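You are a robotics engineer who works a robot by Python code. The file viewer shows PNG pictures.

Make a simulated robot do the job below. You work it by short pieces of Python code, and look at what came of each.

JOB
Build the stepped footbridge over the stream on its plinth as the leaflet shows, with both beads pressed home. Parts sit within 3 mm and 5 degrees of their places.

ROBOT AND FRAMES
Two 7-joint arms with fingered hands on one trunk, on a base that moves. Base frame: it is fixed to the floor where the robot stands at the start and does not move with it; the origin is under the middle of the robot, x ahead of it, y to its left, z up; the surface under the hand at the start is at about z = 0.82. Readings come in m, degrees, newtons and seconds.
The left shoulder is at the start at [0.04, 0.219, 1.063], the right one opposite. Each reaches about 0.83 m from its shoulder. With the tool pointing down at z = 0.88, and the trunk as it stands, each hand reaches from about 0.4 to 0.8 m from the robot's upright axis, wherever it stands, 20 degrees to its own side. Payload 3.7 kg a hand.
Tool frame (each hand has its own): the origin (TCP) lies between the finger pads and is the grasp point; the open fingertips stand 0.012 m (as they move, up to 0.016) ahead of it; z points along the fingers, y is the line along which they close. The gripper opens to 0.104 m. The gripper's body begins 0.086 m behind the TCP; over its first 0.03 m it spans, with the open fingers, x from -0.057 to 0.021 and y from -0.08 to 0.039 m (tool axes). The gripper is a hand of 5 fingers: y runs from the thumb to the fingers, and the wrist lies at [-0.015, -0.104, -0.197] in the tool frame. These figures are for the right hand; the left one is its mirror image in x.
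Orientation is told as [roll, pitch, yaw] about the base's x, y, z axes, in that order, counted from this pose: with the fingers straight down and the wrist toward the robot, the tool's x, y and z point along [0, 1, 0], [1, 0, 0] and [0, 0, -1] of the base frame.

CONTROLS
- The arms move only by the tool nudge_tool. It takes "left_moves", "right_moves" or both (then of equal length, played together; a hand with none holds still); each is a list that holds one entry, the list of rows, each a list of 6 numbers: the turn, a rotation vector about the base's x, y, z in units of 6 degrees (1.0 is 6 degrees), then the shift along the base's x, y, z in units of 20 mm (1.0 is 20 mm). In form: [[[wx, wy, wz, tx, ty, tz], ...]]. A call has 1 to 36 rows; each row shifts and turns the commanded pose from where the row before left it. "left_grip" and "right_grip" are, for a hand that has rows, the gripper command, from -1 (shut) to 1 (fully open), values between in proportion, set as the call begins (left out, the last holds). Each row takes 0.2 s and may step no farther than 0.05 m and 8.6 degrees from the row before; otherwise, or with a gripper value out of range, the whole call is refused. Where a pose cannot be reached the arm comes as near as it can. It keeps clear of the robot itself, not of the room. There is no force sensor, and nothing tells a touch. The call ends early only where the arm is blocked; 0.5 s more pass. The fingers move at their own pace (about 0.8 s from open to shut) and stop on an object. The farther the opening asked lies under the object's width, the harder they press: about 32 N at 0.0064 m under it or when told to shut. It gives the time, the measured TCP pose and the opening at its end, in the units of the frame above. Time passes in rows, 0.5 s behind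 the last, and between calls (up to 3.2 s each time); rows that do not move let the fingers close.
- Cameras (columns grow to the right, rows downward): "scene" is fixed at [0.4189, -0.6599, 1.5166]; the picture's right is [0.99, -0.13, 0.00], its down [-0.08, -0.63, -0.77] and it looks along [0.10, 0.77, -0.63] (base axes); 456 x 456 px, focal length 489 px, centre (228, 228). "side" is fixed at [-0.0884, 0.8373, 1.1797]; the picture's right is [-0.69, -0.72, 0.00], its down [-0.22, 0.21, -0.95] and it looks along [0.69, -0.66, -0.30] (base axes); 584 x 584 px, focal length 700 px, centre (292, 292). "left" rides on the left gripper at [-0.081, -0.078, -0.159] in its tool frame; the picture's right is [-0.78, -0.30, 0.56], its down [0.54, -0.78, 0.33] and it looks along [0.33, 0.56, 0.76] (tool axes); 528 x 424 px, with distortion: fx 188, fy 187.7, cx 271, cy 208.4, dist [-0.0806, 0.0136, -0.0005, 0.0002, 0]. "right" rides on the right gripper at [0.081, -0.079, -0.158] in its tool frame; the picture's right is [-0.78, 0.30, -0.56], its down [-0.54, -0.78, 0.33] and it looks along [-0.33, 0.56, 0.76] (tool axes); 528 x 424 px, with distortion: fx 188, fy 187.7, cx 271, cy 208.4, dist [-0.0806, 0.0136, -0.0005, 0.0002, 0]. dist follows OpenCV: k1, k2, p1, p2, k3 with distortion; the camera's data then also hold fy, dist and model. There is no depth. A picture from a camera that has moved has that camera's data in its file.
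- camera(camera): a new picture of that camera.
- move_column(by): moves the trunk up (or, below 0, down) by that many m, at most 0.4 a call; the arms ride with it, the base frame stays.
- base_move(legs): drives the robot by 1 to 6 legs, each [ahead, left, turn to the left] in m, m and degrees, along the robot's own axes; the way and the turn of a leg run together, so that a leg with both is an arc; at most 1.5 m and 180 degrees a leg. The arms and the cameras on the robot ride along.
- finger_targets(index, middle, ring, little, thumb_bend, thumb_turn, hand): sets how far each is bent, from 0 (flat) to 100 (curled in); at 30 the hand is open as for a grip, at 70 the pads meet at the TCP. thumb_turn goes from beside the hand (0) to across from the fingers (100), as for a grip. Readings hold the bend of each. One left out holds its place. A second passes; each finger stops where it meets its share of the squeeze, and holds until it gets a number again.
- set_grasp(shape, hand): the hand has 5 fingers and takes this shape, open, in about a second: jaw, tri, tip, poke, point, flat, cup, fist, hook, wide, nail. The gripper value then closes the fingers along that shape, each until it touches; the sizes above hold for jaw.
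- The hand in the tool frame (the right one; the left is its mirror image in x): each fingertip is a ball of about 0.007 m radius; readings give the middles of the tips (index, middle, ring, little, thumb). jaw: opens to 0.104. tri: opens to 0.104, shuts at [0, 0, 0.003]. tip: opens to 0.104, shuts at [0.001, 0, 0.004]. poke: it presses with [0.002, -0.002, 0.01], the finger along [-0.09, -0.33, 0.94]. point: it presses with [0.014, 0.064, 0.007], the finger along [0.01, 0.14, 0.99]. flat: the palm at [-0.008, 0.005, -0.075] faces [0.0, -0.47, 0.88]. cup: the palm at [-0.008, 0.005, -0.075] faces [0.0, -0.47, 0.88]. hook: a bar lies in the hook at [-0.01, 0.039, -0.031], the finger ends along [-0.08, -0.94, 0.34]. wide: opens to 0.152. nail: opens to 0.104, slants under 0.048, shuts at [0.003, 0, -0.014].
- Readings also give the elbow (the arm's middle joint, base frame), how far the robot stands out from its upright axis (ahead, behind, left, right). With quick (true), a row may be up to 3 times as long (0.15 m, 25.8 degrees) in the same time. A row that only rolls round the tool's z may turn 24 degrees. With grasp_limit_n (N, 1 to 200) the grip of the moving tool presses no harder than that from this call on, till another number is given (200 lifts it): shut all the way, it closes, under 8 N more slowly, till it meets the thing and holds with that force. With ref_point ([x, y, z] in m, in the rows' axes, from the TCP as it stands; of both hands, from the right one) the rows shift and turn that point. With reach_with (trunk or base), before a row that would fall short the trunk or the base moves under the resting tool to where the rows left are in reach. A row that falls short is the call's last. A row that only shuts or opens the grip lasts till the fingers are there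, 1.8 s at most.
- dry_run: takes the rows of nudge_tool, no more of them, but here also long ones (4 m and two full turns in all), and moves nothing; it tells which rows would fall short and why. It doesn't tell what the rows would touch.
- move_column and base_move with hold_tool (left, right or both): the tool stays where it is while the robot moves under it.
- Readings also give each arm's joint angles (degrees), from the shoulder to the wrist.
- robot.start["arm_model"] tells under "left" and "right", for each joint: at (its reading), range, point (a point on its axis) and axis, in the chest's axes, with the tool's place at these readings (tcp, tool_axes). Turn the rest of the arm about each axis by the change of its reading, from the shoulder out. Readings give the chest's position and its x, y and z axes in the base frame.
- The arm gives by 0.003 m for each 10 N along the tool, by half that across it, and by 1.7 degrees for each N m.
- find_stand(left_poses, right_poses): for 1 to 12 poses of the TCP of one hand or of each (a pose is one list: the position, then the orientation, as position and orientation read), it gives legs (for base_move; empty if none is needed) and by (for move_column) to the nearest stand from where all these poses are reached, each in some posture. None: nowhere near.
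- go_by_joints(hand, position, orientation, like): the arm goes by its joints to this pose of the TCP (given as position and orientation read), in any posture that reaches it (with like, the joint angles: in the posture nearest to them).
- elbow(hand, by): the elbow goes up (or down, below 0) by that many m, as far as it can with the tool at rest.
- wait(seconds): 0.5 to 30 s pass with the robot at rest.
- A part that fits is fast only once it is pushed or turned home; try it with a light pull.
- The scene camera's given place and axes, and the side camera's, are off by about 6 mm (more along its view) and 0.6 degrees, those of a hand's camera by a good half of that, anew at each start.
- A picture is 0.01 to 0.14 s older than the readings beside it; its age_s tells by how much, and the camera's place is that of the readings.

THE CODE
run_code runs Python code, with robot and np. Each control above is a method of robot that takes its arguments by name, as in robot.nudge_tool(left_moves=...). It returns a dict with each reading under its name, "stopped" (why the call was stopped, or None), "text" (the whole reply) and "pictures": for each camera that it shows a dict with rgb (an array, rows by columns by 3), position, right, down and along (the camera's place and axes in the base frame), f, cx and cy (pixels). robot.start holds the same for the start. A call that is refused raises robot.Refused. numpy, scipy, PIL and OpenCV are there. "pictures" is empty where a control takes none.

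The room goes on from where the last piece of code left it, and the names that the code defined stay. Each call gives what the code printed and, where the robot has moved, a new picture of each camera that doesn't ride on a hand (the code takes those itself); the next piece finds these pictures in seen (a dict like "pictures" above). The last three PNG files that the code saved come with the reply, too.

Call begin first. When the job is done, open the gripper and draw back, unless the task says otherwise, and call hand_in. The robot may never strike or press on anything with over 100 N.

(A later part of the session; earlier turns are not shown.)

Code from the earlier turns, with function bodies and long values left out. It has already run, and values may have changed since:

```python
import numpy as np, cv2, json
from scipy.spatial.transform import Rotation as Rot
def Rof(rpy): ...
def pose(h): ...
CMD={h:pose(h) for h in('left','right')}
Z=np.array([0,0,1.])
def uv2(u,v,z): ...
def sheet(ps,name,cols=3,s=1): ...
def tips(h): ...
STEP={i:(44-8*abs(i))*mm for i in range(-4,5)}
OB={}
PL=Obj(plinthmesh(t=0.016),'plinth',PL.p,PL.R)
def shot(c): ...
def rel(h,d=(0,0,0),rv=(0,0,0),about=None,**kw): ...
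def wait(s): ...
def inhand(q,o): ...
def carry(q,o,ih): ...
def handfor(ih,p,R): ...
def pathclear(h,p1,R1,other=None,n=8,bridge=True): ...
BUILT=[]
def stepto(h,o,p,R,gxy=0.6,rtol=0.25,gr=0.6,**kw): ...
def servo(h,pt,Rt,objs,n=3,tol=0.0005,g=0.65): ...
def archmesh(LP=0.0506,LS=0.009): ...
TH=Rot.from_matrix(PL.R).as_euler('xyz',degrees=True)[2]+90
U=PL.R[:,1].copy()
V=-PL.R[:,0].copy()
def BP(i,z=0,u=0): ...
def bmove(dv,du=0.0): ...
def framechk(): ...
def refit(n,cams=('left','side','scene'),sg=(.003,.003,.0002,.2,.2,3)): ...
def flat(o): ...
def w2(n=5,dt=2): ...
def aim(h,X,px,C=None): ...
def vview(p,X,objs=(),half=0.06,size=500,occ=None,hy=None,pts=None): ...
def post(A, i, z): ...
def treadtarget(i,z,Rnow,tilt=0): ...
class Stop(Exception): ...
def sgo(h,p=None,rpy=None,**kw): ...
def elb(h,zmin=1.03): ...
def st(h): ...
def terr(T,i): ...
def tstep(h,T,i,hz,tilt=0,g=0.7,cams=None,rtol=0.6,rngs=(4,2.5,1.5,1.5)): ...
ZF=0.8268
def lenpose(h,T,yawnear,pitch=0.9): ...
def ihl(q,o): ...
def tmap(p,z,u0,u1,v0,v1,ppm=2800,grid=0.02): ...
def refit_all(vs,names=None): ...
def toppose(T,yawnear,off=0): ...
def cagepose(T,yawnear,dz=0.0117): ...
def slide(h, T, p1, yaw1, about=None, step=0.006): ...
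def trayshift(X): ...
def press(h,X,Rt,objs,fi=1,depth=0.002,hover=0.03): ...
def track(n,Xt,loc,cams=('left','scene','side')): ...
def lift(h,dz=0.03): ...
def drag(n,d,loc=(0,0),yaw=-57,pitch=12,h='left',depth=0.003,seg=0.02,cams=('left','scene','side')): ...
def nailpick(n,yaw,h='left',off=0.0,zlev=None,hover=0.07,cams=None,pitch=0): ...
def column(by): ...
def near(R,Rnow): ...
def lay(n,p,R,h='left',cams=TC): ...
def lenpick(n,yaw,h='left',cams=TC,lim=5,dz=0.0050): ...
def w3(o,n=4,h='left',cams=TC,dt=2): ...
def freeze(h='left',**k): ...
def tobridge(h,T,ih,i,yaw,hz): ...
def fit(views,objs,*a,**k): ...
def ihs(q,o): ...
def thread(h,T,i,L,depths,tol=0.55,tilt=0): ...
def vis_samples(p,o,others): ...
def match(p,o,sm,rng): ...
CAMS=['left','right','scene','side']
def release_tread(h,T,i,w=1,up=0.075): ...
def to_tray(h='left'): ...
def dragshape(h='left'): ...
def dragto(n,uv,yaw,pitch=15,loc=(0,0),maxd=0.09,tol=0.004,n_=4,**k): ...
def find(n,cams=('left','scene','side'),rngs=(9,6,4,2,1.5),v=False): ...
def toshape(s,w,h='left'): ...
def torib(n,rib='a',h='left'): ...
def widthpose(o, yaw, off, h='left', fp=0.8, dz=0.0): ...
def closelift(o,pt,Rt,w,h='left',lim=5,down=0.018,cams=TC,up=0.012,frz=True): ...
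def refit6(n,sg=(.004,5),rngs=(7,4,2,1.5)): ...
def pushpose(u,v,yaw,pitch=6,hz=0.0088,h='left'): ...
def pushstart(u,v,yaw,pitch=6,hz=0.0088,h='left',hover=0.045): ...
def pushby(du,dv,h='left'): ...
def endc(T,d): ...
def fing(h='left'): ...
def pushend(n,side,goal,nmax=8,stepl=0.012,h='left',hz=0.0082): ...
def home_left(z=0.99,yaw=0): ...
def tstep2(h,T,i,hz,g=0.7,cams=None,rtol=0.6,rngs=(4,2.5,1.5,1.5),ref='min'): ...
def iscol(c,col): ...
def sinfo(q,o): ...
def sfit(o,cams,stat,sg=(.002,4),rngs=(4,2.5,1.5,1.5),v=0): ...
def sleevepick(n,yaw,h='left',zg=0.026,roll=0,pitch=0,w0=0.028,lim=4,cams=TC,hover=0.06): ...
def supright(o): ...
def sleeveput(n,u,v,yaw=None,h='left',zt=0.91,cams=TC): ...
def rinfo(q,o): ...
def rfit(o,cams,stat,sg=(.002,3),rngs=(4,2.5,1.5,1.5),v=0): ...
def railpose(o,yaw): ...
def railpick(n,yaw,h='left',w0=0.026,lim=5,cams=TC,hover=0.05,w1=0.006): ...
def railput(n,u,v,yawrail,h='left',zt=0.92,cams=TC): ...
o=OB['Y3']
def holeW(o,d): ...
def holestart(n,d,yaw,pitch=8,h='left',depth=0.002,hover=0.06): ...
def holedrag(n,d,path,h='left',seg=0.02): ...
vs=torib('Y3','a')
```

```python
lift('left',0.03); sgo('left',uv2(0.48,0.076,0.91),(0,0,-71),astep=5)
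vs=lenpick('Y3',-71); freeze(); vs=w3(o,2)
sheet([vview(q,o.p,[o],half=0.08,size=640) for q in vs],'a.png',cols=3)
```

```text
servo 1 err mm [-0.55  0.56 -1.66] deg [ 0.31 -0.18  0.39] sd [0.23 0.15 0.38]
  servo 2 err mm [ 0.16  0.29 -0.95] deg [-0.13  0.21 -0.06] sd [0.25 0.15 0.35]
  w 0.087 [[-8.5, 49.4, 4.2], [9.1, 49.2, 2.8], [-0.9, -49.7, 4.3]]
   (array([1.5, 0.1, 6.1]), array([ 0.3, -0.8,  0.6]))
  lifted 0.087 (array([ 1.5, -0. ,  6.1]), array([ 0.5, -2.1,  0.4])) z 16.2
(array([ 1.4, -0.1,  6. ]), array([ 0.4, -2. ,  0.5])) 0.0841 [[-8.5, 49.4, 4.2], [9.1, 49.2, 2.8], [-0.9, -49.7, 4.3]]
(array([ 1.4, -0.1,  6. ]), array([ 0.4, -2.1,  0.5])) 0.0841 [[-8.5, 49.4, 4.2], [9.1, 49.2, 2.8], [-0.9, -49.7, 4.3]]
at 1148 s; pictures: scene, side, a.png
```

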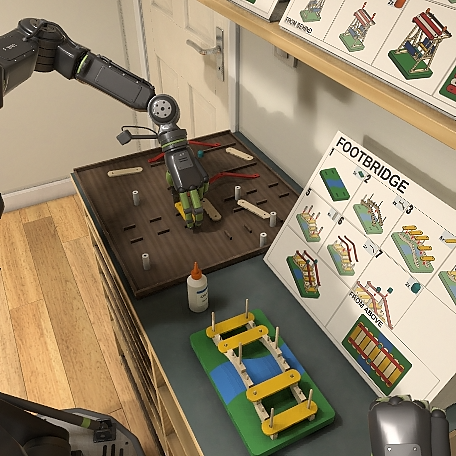

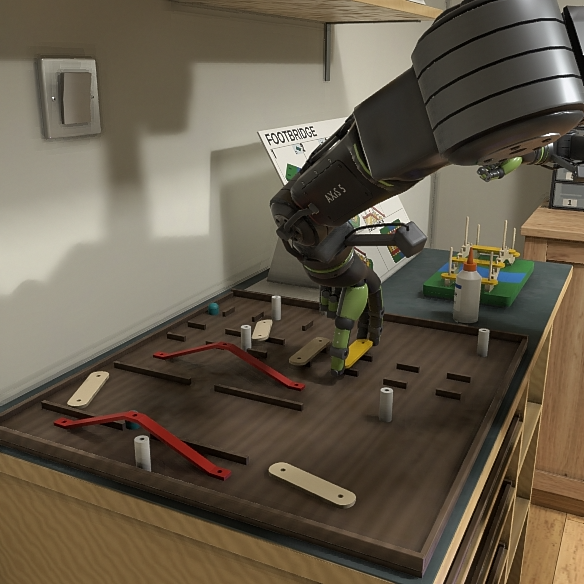

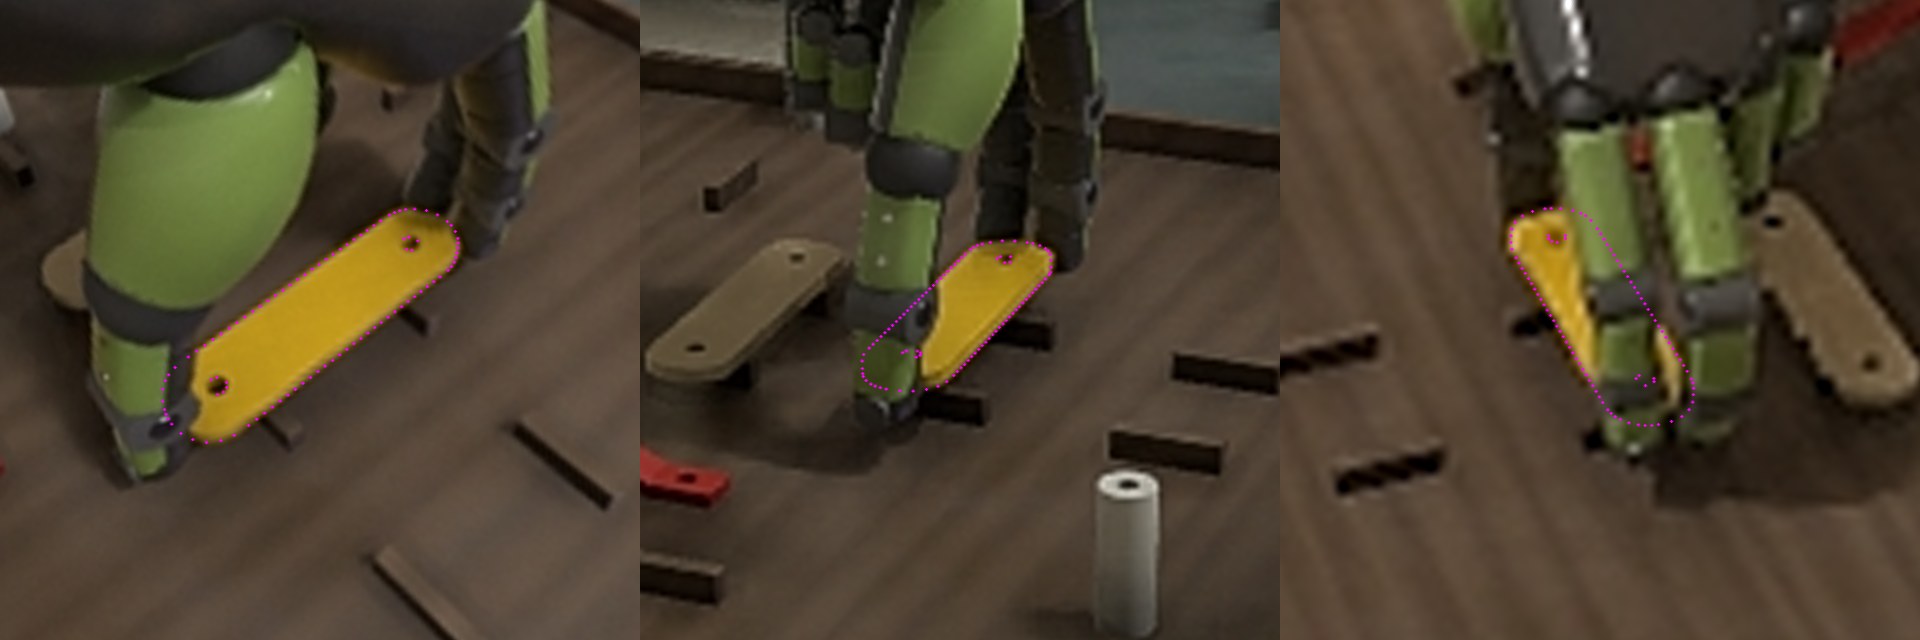

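```python
T=o; ih=inhand(vs[0],T)
vs=tobridge('left',T,ih,0,TH,0.0506+0.012)
X=BP(0,0.09,0)
sheet([vview(q,X,[T],half=0.08,size=700) for q in vs],'a.png',cols=2)
```

```text
(np.float64(0.030494350022629818), 'bridge')
left [ 0.52  -0.209  0.994] elbow [0.3866, 0.0598, 1.2045] q [92.2, -7.4, -92.7, 81.2, 56.8, -100.3, 105.2] clear (np.float64(0.11), 'shelf')
left [ 0.521 -0.208  0.973] elbow [0.3847, 0.0572, 1.1925] q [89.9, -7.2, -94.1, 81.0, 55.0, -98.8, 106.0] clear (np.float64(0.111), 'shelf')
 fit 0y:65/98(0.21) 0p:245/310(0.20) 0w:140/195(0.17) 0w:146/189(0.12) 0y:73/78(0.14) 0y:24/72(0.21) 0y:87/88(0.10) 1y:37/85(0.08) 1p:134/208(0.17) 1w:136/228(0.17) 1w:149/202(0.21) 1y:86/86(0.13) 1y:12/12(0.38) 1y:48/55(0.12) 1y:78/81(0.17) 2y:51/96(0.17) 2p:220/295(0.10) 2w:161/220(0.23) 2w:196/233(0.12) 2y:81/82(0.11) 2y:31/57(0.09) 2y:48/53(0.14) 2y:89/90(0.10) 3y:78/85(0.18) 3p:151/324(0.16) 3w:55/180(0.44) 3w:116/172(0.26) 3y:26/29(1.89) 3y:50/89(0.27) 3y:57/72(0.27) 3y:25/28(0.18)
[[1.8, -3.3, 79.2], [2.6, -4.2, 79.3]] (array([ 1.5, -0.2,  5.8]), array([ 0.5, -3. ,  0.7])) [0.16 0.13 0.09 0.46 0.16 0.21]
at 1157 s; pictures: scene, side, a.png
```

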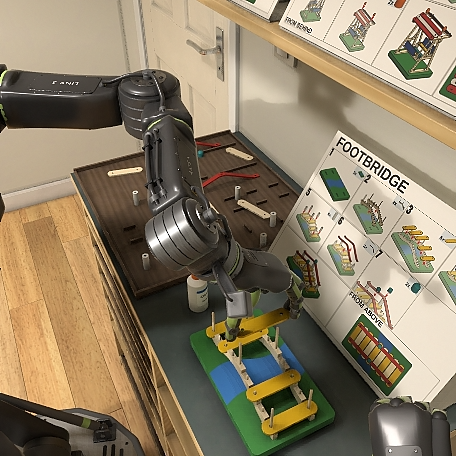

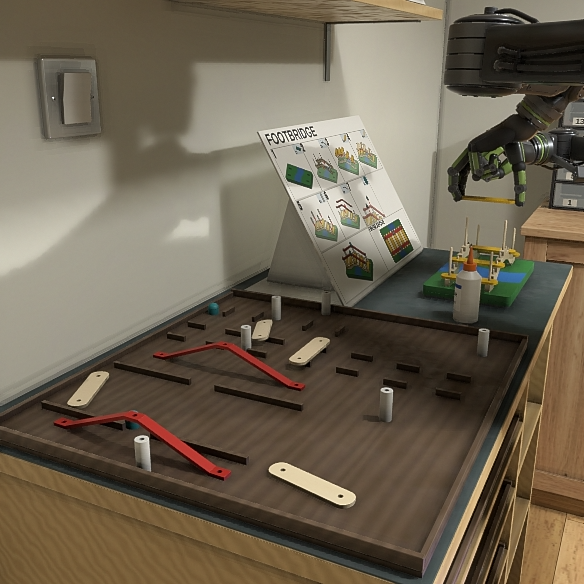

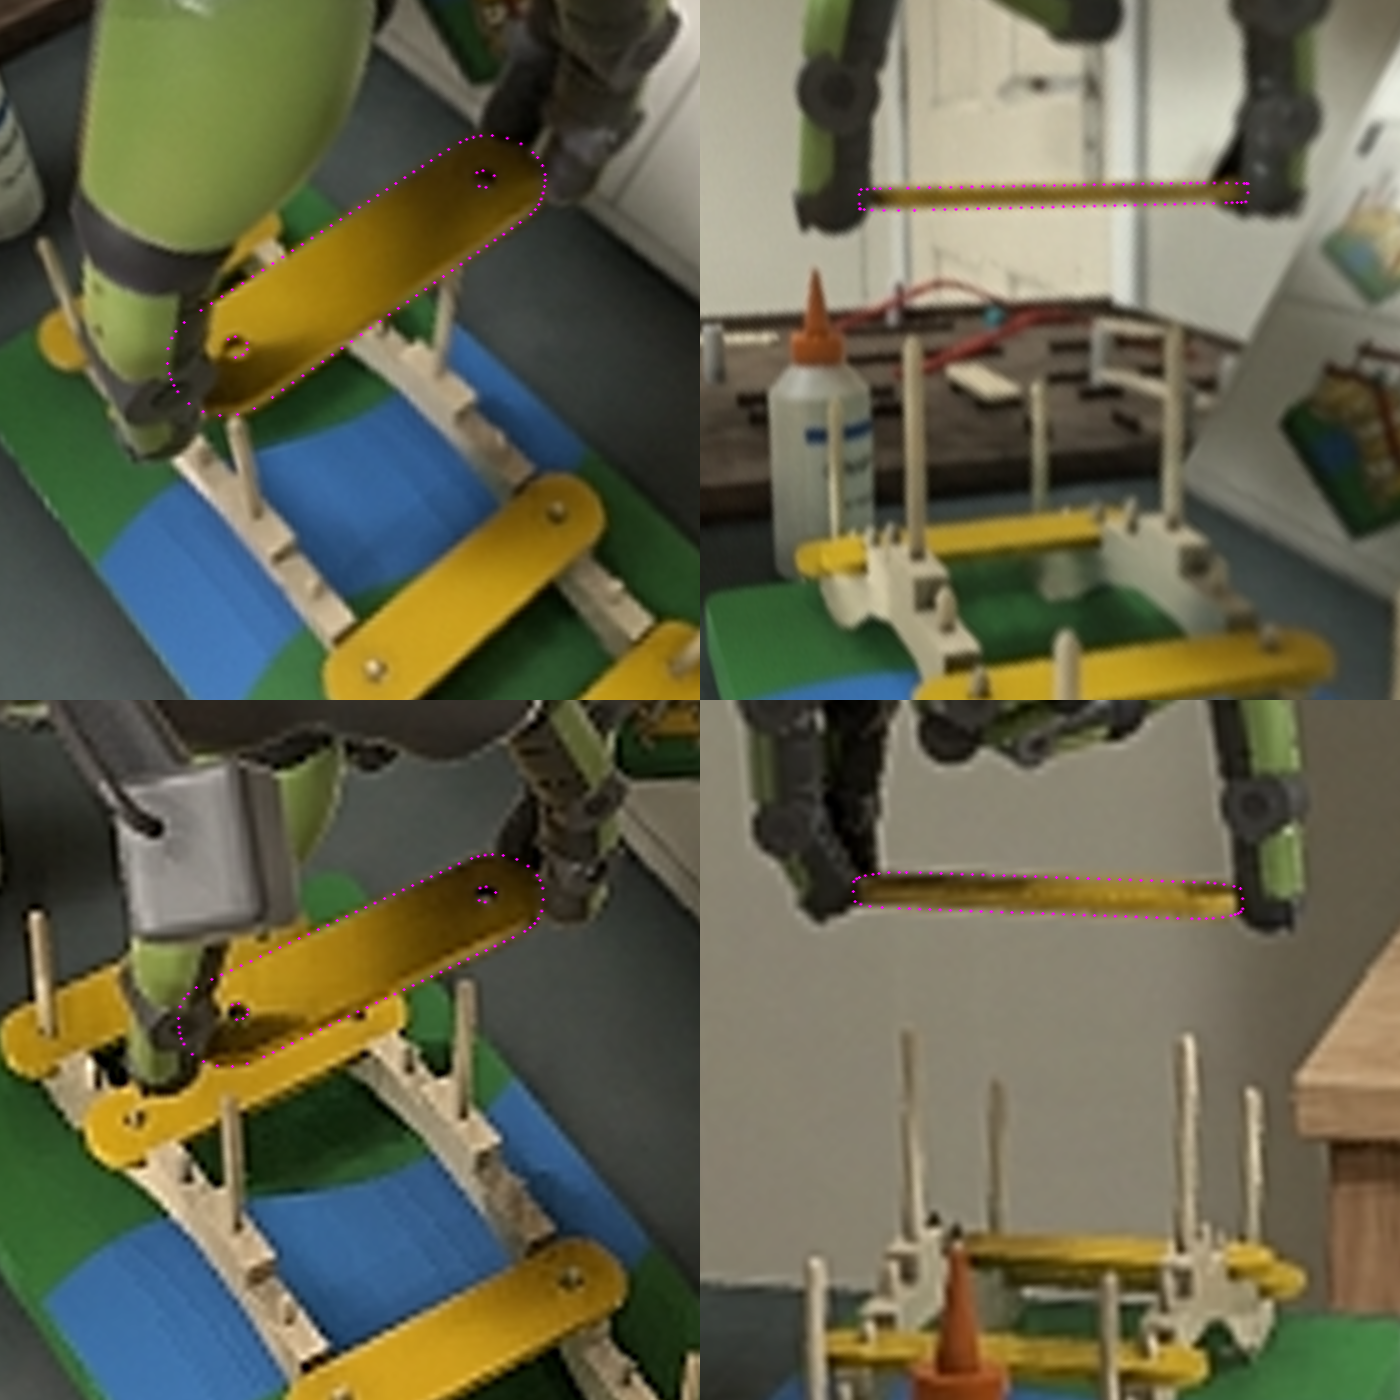

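```python
vs,e=tstep('left',T,0,0.0506+0.012)
vs,e=thread('left',T,0,0.0506,(0.001,0.004,0.008,0.014,0.022))
sheet([vview(q,X,[T],half=0.08,size=700) for q in vs],'a.png',cols=2)
```

```text
h62.6 [[-0.7, -0.32, 64.25], [0.08, -0.51, 64.3]] tiltU -0.6 [1.5 0.  5.7] [ 0.5 -3.2  0.7]
h56.6 [[-1.81, 0.46, 55.73], [-1.06, 0.19, 55.65]] tiltU 0.5 [ 1.6 -0.   5.7] [ 0.5 -2.2  0.8]
h52.6 [[-0.31, -0.36, 52.73], [0.42, -0.44, 52.53]] tiltU 0.3 [ 1.5 -0.   5.8] [ 0.7 -2.4  0.7]
h49.6 [[-0.12, 0.32, 49.7], [0.6, 0.08, 49.56]] tiltU -0.1 [ 1.7 -0.1  5.9] [ 0.6 -2.7  0.7]
h46.6 [[0.25, 0.67, 47.78], [0.96, 0.49, 47.45]] tiltU 1.3 [ 1.6 -0.1  5.9] [ 0.8 -1.4  0.7]
h42.6 [[-0.94, -0.01, 42.92], [-0.25, -0.24, 42.42]] tiltU 0.8 [ 1.5 -0.4  5.7] [ 0.9 -2.   0.7]
h36.6 [[-0.85, 0.14, 36.31], [-0.18, -0.4, 35.92]] tiltU 1.0 [ 1.6 -0.5  5.6] [ 0.8 -1.6  1. ]
h28.6 [[-0.98, 0.59, 29.4], [-0.33, 0.07, 29.1]] tiltU 1.1 [ 1.7 -1.3  5.6] [ 0.7 -1.7  1.1]
at 1163 s; pictures: scene, side, a.png
```

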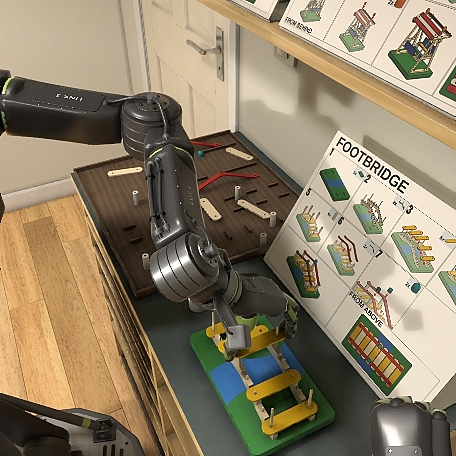

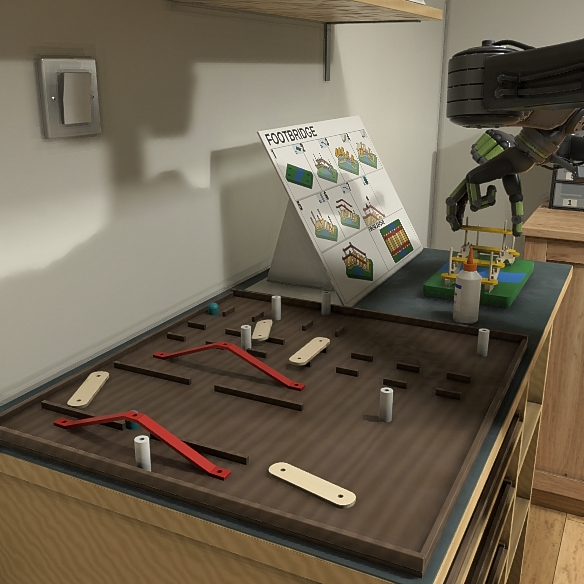

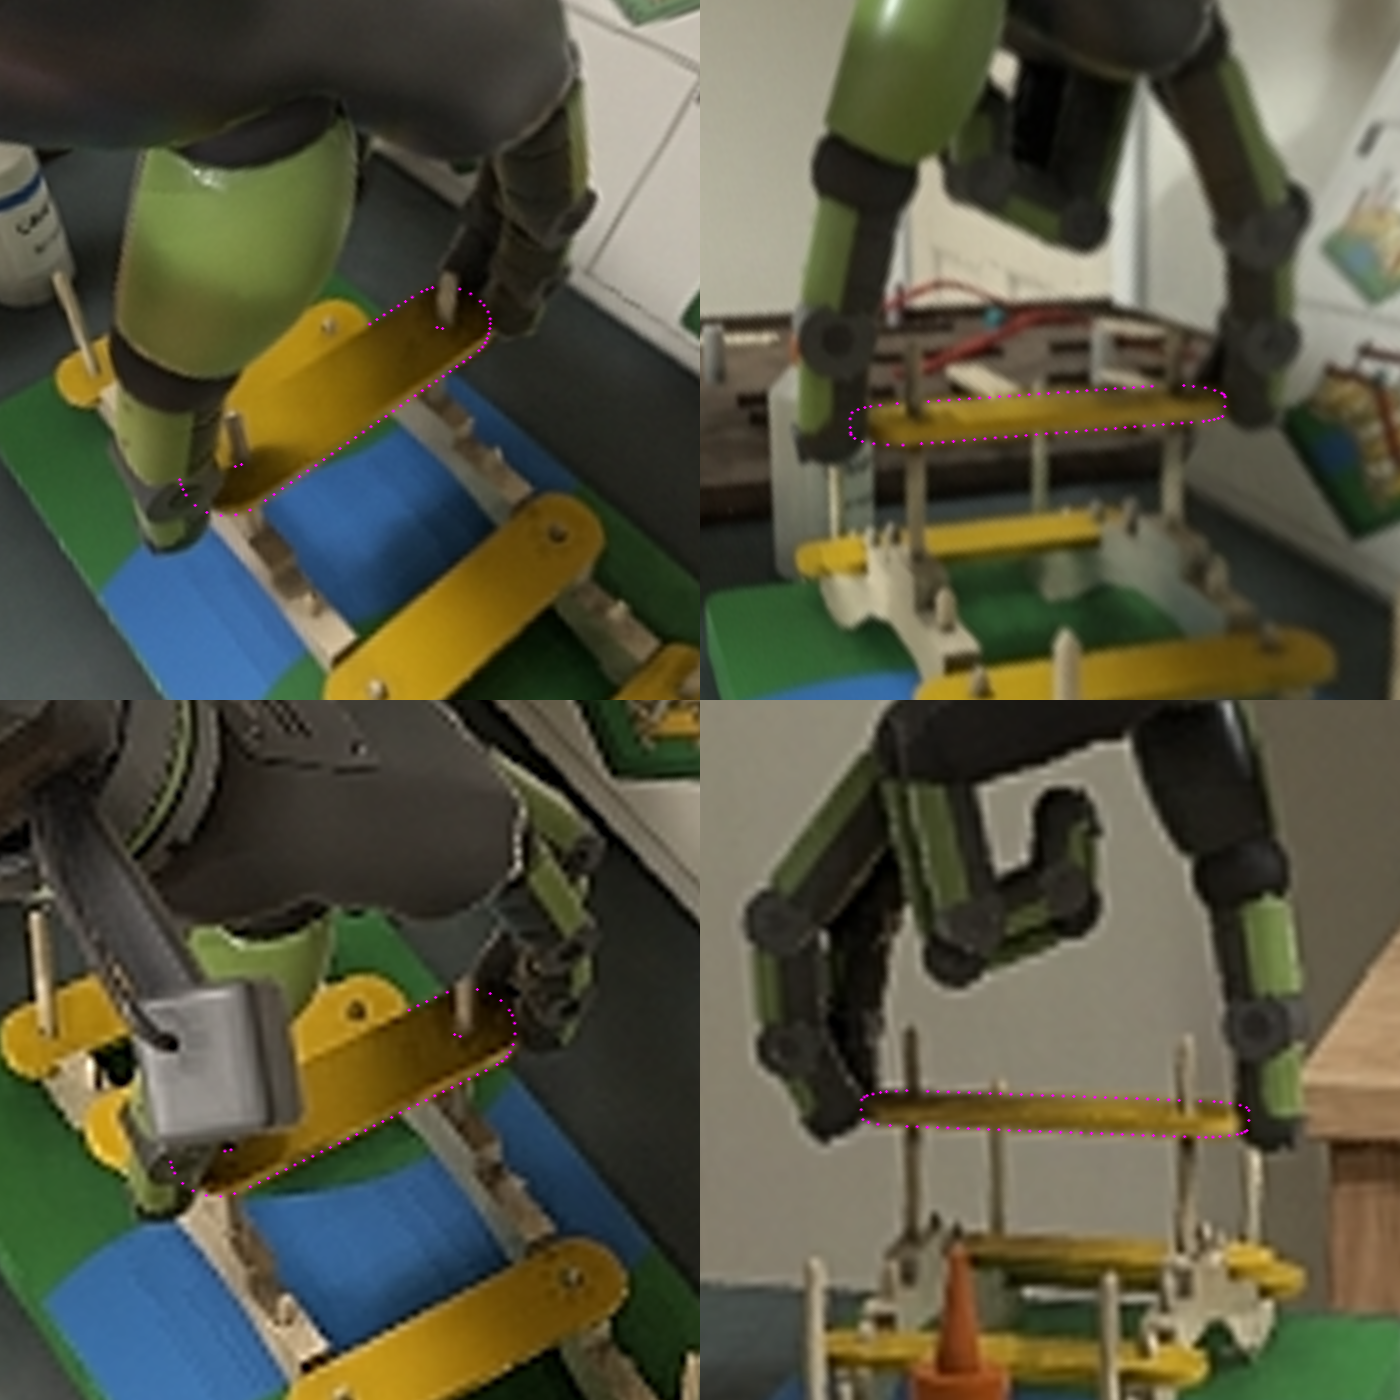

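```python
vs,e=tstep('left',T,0,0.017,rtol=1.5)
vs=release_tread('left',T,0,w=1,up=0.07)
X=BP(0,0.05,0)
sheet([vview(q,X,[T],half=0.08,size=650) for q in vs],'a.png',cols=3)
```

```text
h17.0 [[-0.6, 0.83, 16.95], [-0.01, -0.99, 16.74]] tiltU 0.7 [ 1.8 -1.2  5.5] [ 0.6 -2.   2.3]
seated [[-0.12, 0.52, -0.03], [0.42, 0.08, 0.02]] tilt 1.0
at 1168 s; pictures: scene, side, a.png
```

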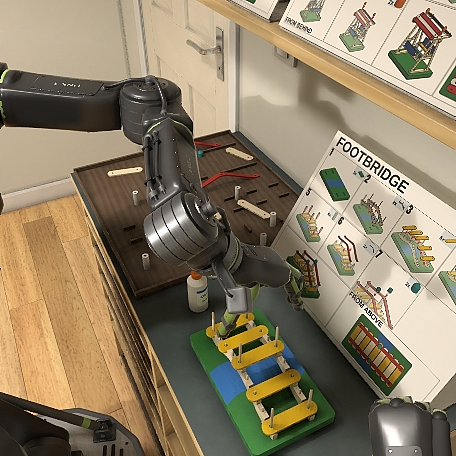

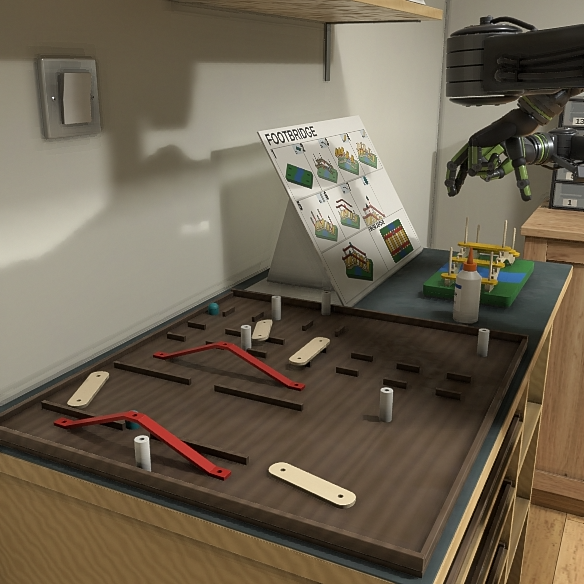

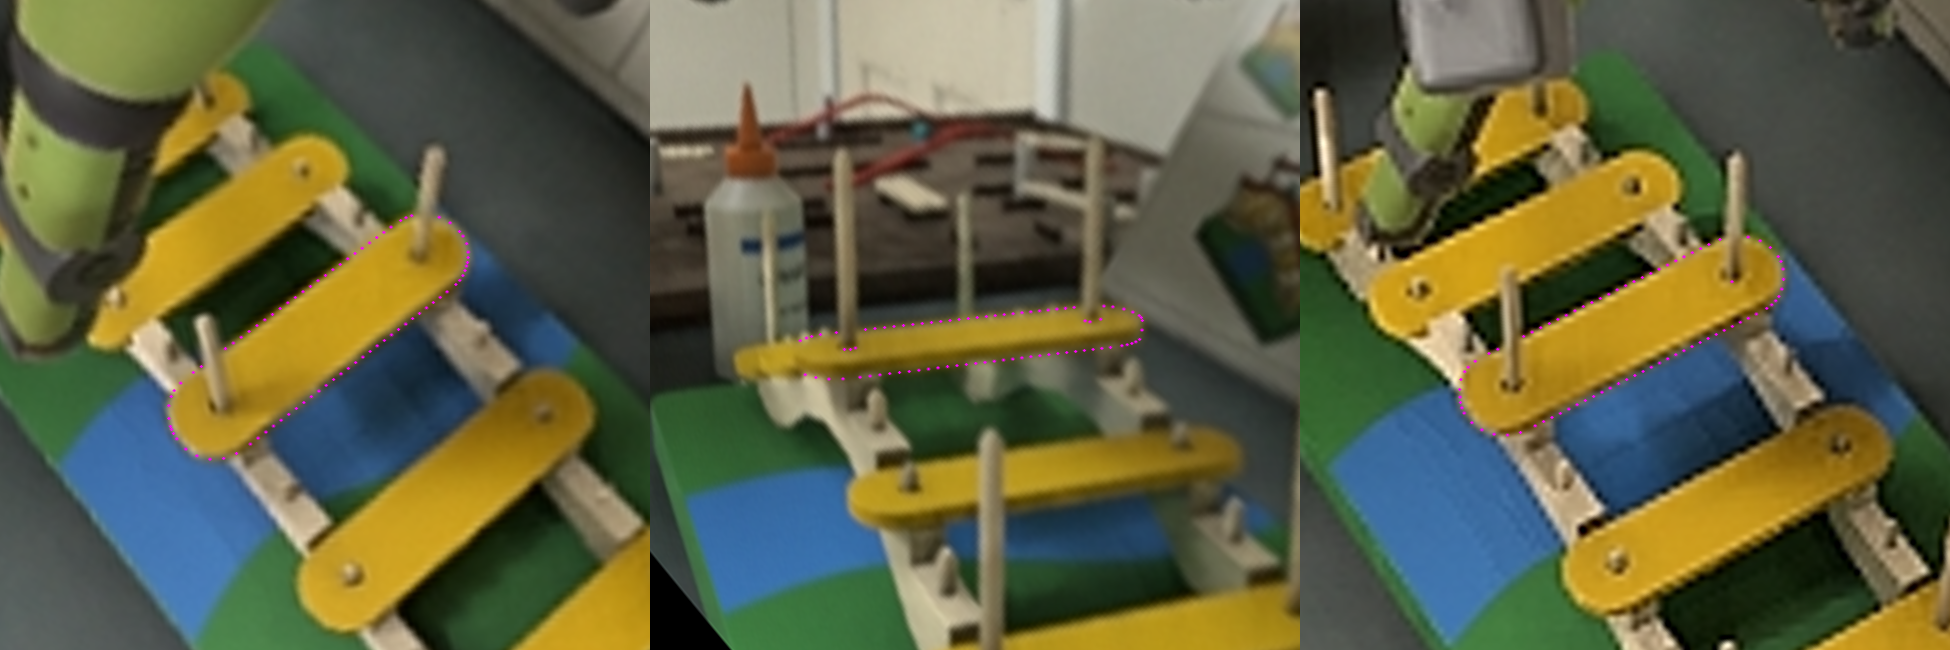

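```python
def backtray(u=0.50,v=0.07,yaw=-71,z=0.93):
    p,R=CMD['left']; sgo('left',np.r_[p[:2],0.995],R); sgo('left',uv2(0.49,0.03,0.99),(0,0,0)); sgo('left',uv2(u,v,z),(0,0,yaw),astep=5); st('left')
backtray(0.543,0.076)
o=OB['N3']; refit6('N3',sg=(.002,2))
vs=lenpick('N3',-71,dz=0.0042); freeze(); vs=w3(o,1)
sheet([vview(q,o.p,[o],half=0.08,size=640) for q in vs],'a.png',cols=3)
```

```text
left [0.489 0.246 0.934] elbow [0.1864, 0.414, 1.1745] q [78.7, 72.7, -87.3, 89.3, 120.6, -62.9, -65.4] clear (np.float64(0.045), 'shelf')
N3 uvz 0.5415 0.0757 0.0078 [  0.7  -0.2 -70.2]
  servo 1 err mm [ 0.12  0.74 -0.15] deg [ 0.08 -0.14  0.35] sd [0.34 0.19 0.53]
  servo 2 err mm [ 0.37 -0.05  0.37] deg [ 0.05 -0.14  0.28] sd [0.35 0.2  0.51]
  w 0.0878 [[-8.3, 47.7, 4.0], [8.9, 50.8, 3.2], [-0.3, -49.3, 4.1]]
   (array([0.1, 1.5, 2.2]), array([ 1.8, -3.1, -2. ]))
  lifted 0.0878 (array([0.2, 1.5, 2.3]), array([ 1.8, -3.2, -2. ])) z 17.8
(array([0.2, 1.5, 2.3]), array([ 1.7, -3.3, -1.9])) 0.0816 [[-8.3, 47.7, 4.0], [8.9, 50.8, 3.2], [-0.3, -49.3, 4.1]]
at 1188 s; pictures: scene, side, a.png
```

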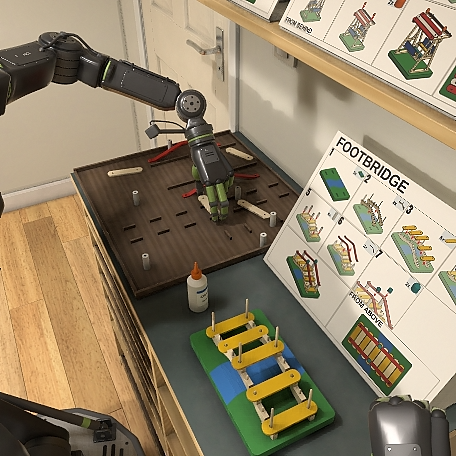

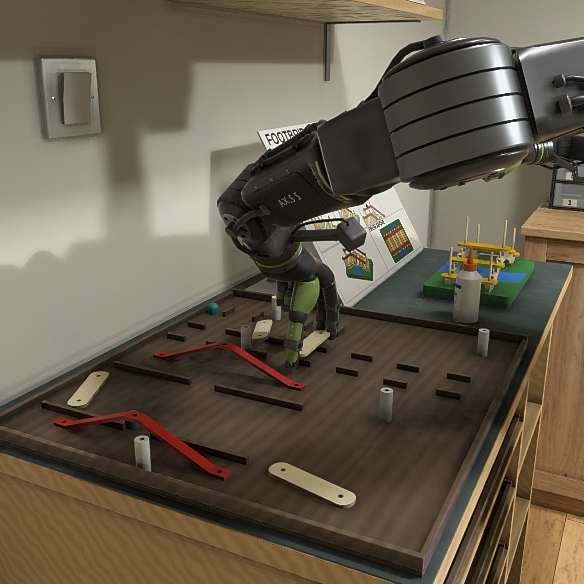

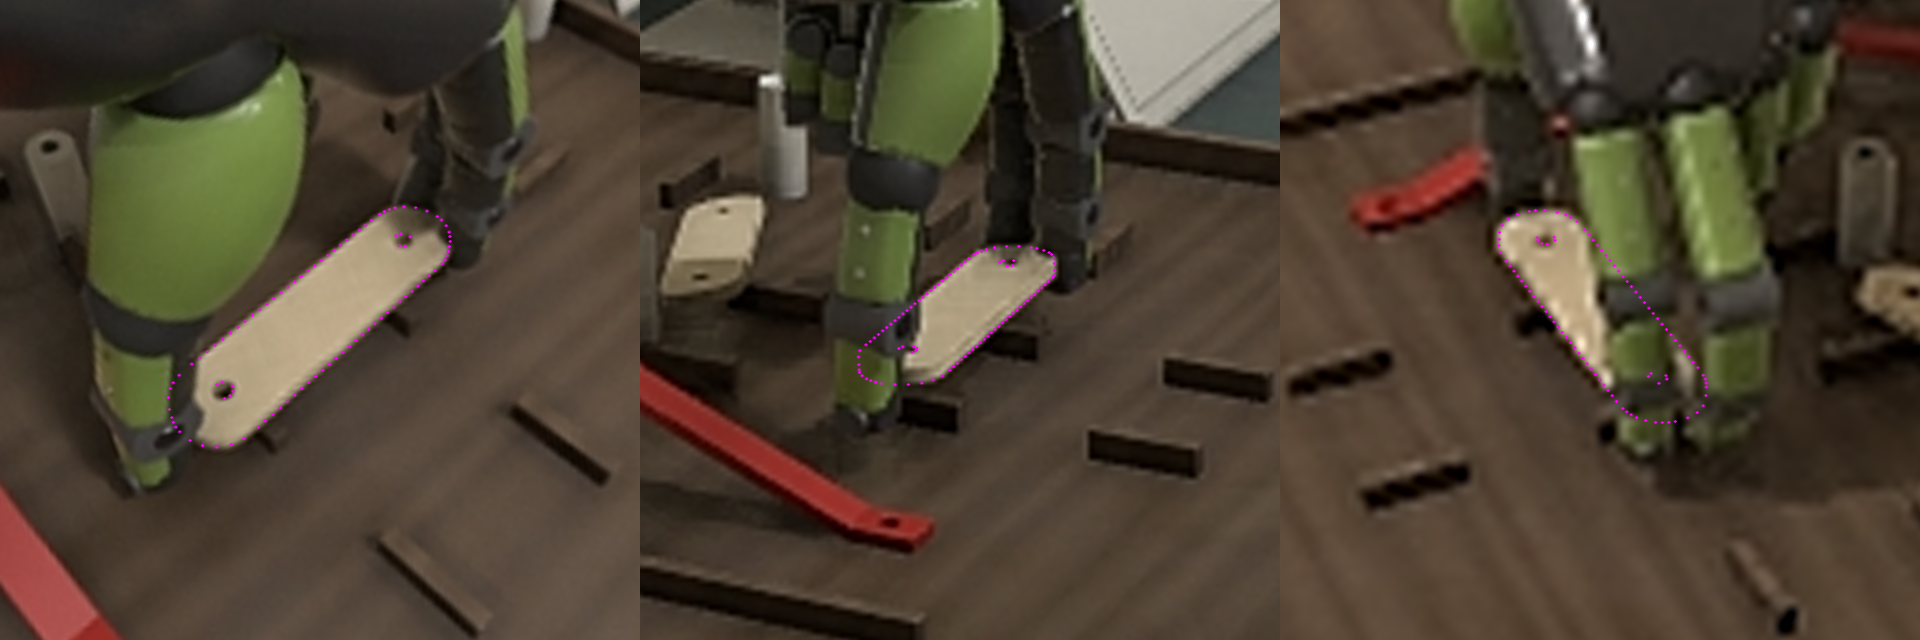

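```python
T=o; ih=inhand(vs[0],T)
vs=tobridge('left',T,ih,1,TH,0.028)
vs,e=tstep('left',T,1,0.02)
X=BP(1,0.06,0)
sheet([vview(q,X,[T],half=0.08,size=700) for q in vs],'a.png',cols=2)
```

```text
(np.float64(0.008872400314504883), 'shelf')
left [ 0.51  -0.184  0.998] elbow [0.3878, 0.0814, 1.1892] q [89.0, -2.9, -89.7, 89.1, 52.1, -104.6, 103.3] clear (np.float64(0.1), 'shelf')
left [ 0.511 -0.184  0.926] elbow [0.3885, 0.0812, 1.1545] q [83.2, -3.2, -95.9, 87.4, 47.4, -99.0, 106.6] clear (np.float64(0.086), 'table')
 fit 0w:53/81(0.15) 0p:226/289(0.22) 0w:122/191(0.21) 0w:156/185(0.14) 0y:75/75(0.14) 0y:26/73(0.21) 0y:88/88(0.12) 0y:74/81(0.18) 1w:54/85(0.29) 1p:128/208(0.13) 1w:102/187(0.26) 1w:130/173(0.22) 1y:86/86(0.09) 1y:12/12(0.24) 1y:9/9(0.20) 1y:78/81(0.14) 1y:73/80(0.16) 2w:46/83(0.83) 2p:198/270(0.09) 2w:141/198(0.29) 2w:142/213(0.15) 2y:81/82(0.13) 2y:24/54(0.11) 2y:28/42(0.25) 2y:88/90(0.12) 2y:67/81(0.16) 3w:16/79(1.27) 3p:152/325(0.20) 3w:60/142(0.62) 3w:85/147(0.31) 3y:16/29(0.28) 3y:47/89(0.29) 3y:59/72(0.23) 3y:4/5(0.19) 3y:41/44(0.18)
[[0.4, -3.7, 47.2], [1.1, -4.0, 46.9]] (array([-0. ,  1.3,  0.5]), array([ 2.4, 16.8, -1.8])) [0.19 0.15 0.23 1.09 0.3  0.19]
h20.0 [[-0.67, 0.04, 19.84], [-0.03, -0.73, 20.03]] tiltU -13.6 [-0.1  1.7  2. ] [ 1.4 -0.7 -1.2]
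at 1198 s; pictures: scene, side, a.png
```

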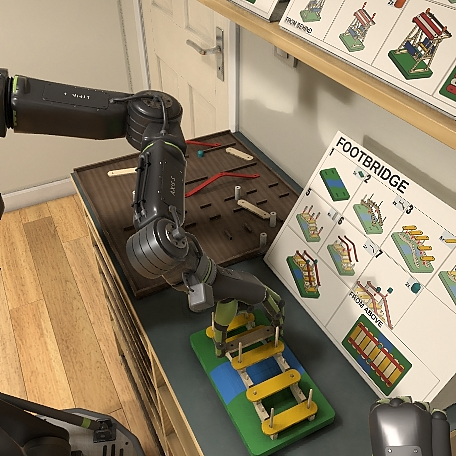

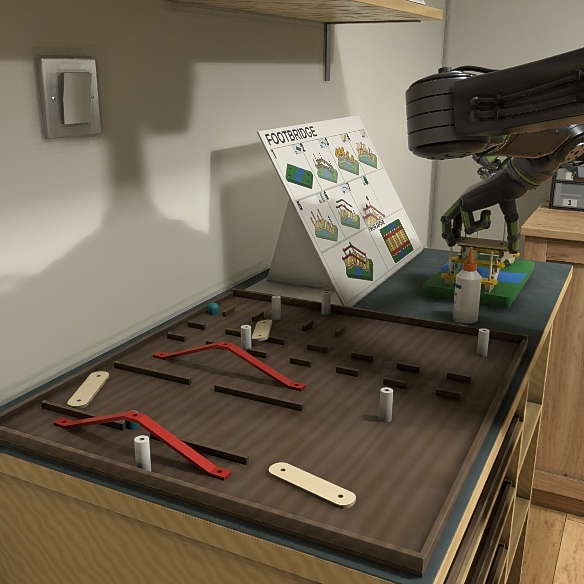

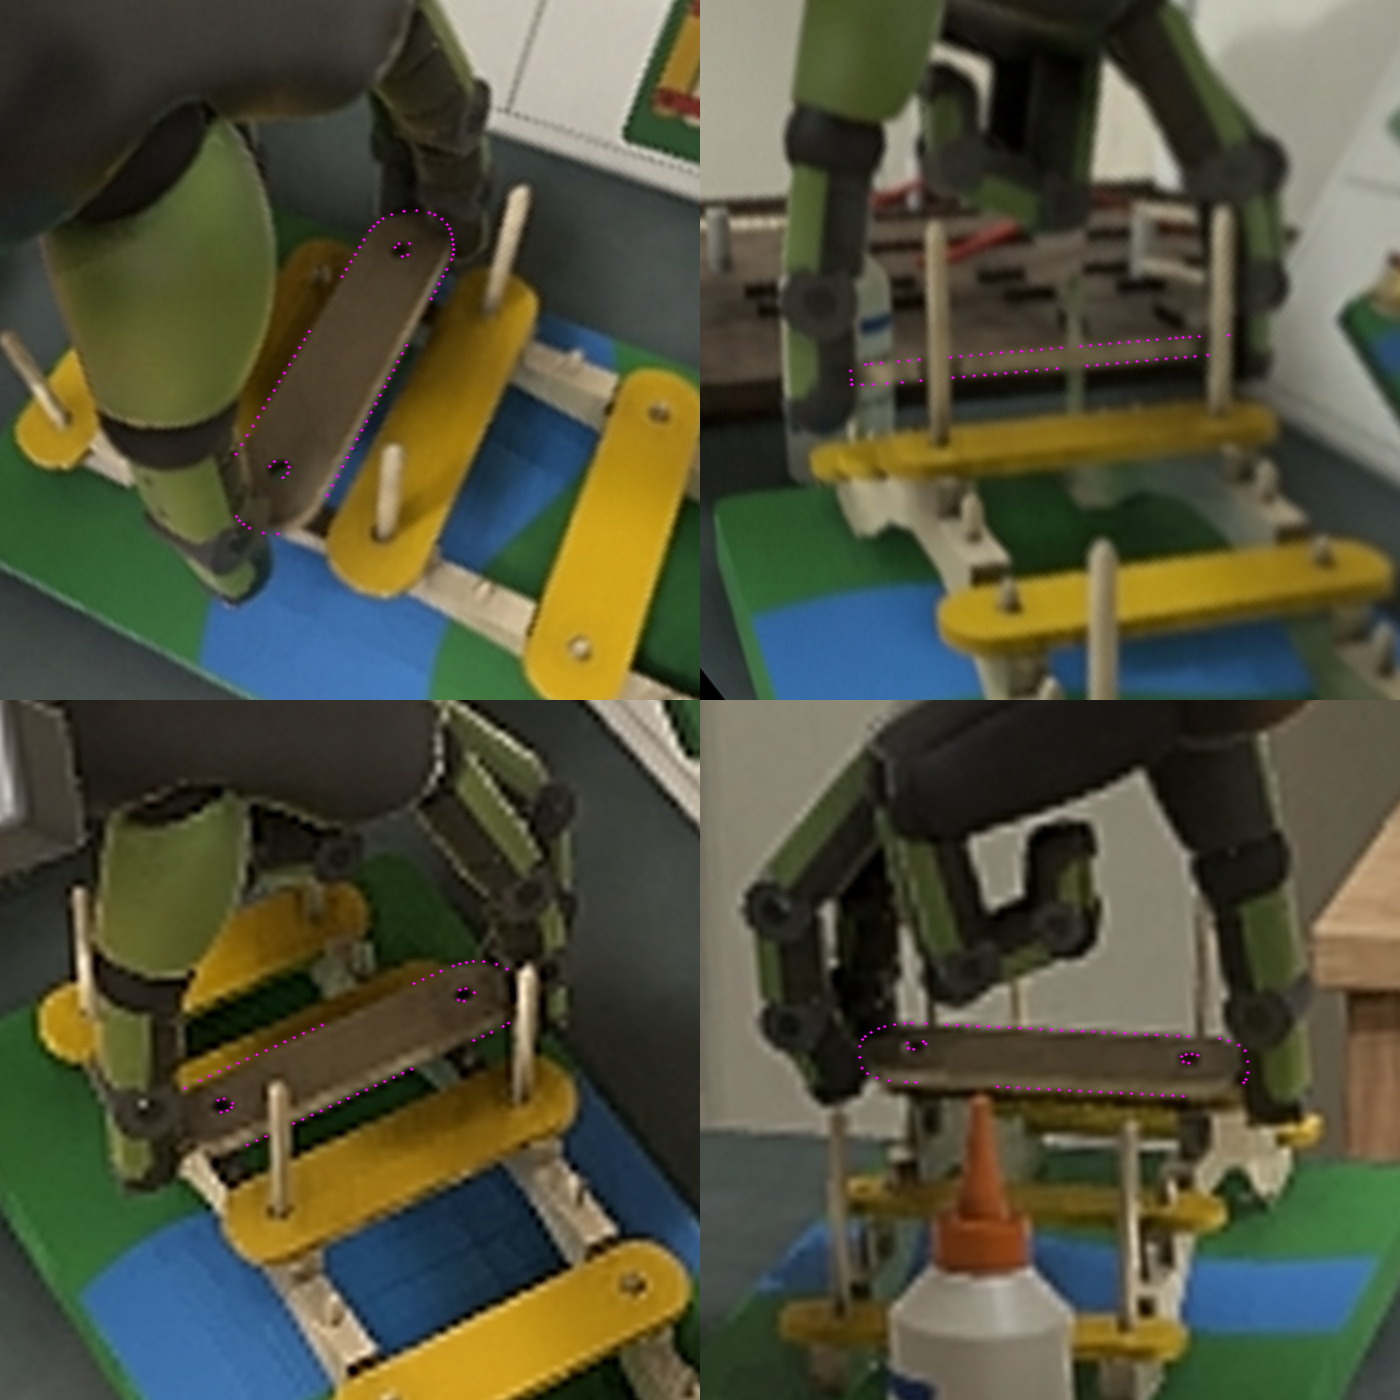

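```python
def obsh(h,T,cams=None,sg=(.001,1.5),rngs=(3,2,1.5,1.5),v=0,stat=None):
    # held object: predict from the in-hand pose, then refine
    cams=cams or CAMS; stat=[PL]+BUILT if stat is None else stat
    vs=[shot(c) for c in cams]; vs[0]['sig']=(0.0015,0.25); fit([vs[0]],stat,v=0,occ=[T]); carry(vs[0],T,T.ih)
    fit(vs,[T]+stat,{T:[sg[0]]*3+[sg[1]]*3},v=v,rngs=rngs); T.ih=inhand(vs[0],T); return vs
def tstep(h,T,i,hz,tilt=0,g=0.7,cams=None,rtol=0.6,rngs=(3,2,1.5,1.5),amax=4):
    p,R=treadtarget(i,STEP[i]+hz,T.R,tilt)
    rv=np.degrees(Rot.from_matrix(R@T.R.T).as_rotvec()); a=np.array([rv@U,rv@V,rv[2]]); thr=np.array([3.5,1.5,rtol])
    a=np.clip(np.where(np.abs(a)>thr*(0.4 if (np.abs(a)>thr).any() else 1),a*0.8,0),-amax,amax); rv=a[0]*U+a[1]*V+a[2]*Z
    dR=Rot.from_rotvec(np.radians(rv)).as_matrix(); t=pose(h)[0]; d=p-T.p; d[:2]*=g if np.abs(d[:2]).max()<0.002 else 0.95
    rel(h,d+(dR@(t-T.p)-(t-T.p)),rv,v=False,step=0.008); T.p=T.p+d; T.R=dR@T.R
    vs=obsh(h,T,cams,rngs=rngs); e=terr(T,i); print('h%.1f'%(hz*1000),e.round(2).tolist(),'tiltU %.1f'%np.degrees(np.arcsin(-T.R[:,2]@V)),*ihs(vs[0],T)); return vs,e
def tobridge(h,T,ih,i,yaw,hz):
    p,R=CMD[h]; sgo(h,np.r_[p[:2],0.99],R,step=0.02)
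    Rnow=Rof([0,0,yaw])@ih[1]; pT,RT=treadtarget(i,STEP[i]+hz,Rnow); ph,Rh=handfor(ih,pT,RT)
    w=np.r_[ph[:2],0.99]; c=pathclear(h,w,Rh); print(c)
    if c[0]<0.0: raise Stop('path')
    sgo(h,w,Rh,astep=4); st(h); T.ih=ih; vs=obsh(h,T); d=pT-T.p; d[2]=0; rel(h,d,v=False)
    rel(h,(0,0,pT[2]+0.012-T.p[2]),step=0.015,v=False); st(h)
    vs=obsh(h,T,v=1); print(terr(T,i).round(1).tolist(),ihl(vs[0],T),T.sd.round(2)); return vs
T.ih=ih
vs=obsh('left',T,v=1); print(terr(T,1).round(2).tolist(),ihl(vs[0],T))
vs,e=tstep('left',T,1,0.022,amax=12)
vs,e=tstep('left',T,1,0.02)
sheet([vview(q,X,[T],half=0.08,size=700) for q in vs],'a.png',cols=2)
```

```text
fit 0w:57/79(0.07) 0p:206/299(0.17) 0w:117/181(0.15) 0w:137/170(0.14) 0y:76/76(0.14) 0y:20/74(0.22) 0y:16/49(0.17) 0y:81/82(0.14) 0y:84/85(0.13) 1w:30/66(0.15) 1p:130/208(0.13) 1w:104/195(0.22) 1w:118/177(0.22) 1y:86/86(0.11) 1y:12/12(0.38) 1y:7/9(0.20) 1y:80/81(0.11) 1y:77/80(0.14) 2w:52/58(0.12) 2p:206/279(0.09) 2w:128/197(0.24) 2w:151/192(0.13) 2y:80/82(0.16) 2y:53/72(0.17) 2y:32/47(0.14) 2y:89/90(0.11) 2y:76/81(0.09) 3w:22/75(0.96) 3p:155/324(0.20) 3w:35/141(0.94) 3w:83/147(0.31) 3y:12/29(0.97) 3y:47/89(0.29) 3y:52/72(0.22)
[[-0.61, -0.17, 19.8], [0.02, -0.4, 19.36]] (array([0. , 1.7, 2.3]), array([ 1.8, -4.2, -1.9]))
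h22.0 [[0.46, 0.12, 22.93], [1.1, -0.03, 22.95]] tiltU -3.7 [-0.   1.8  2.2] [ 1.9 -2.8 -1.9]
h20.0 [[-0.14, -0.37, 19.73], [0.49, -0.76, 19.76]] tiltU -2.2 [-0.1  1.7  2. ] [ 1.6 -4.  -1.7]
at 1200 s; pictures: scene, side, a.png
```

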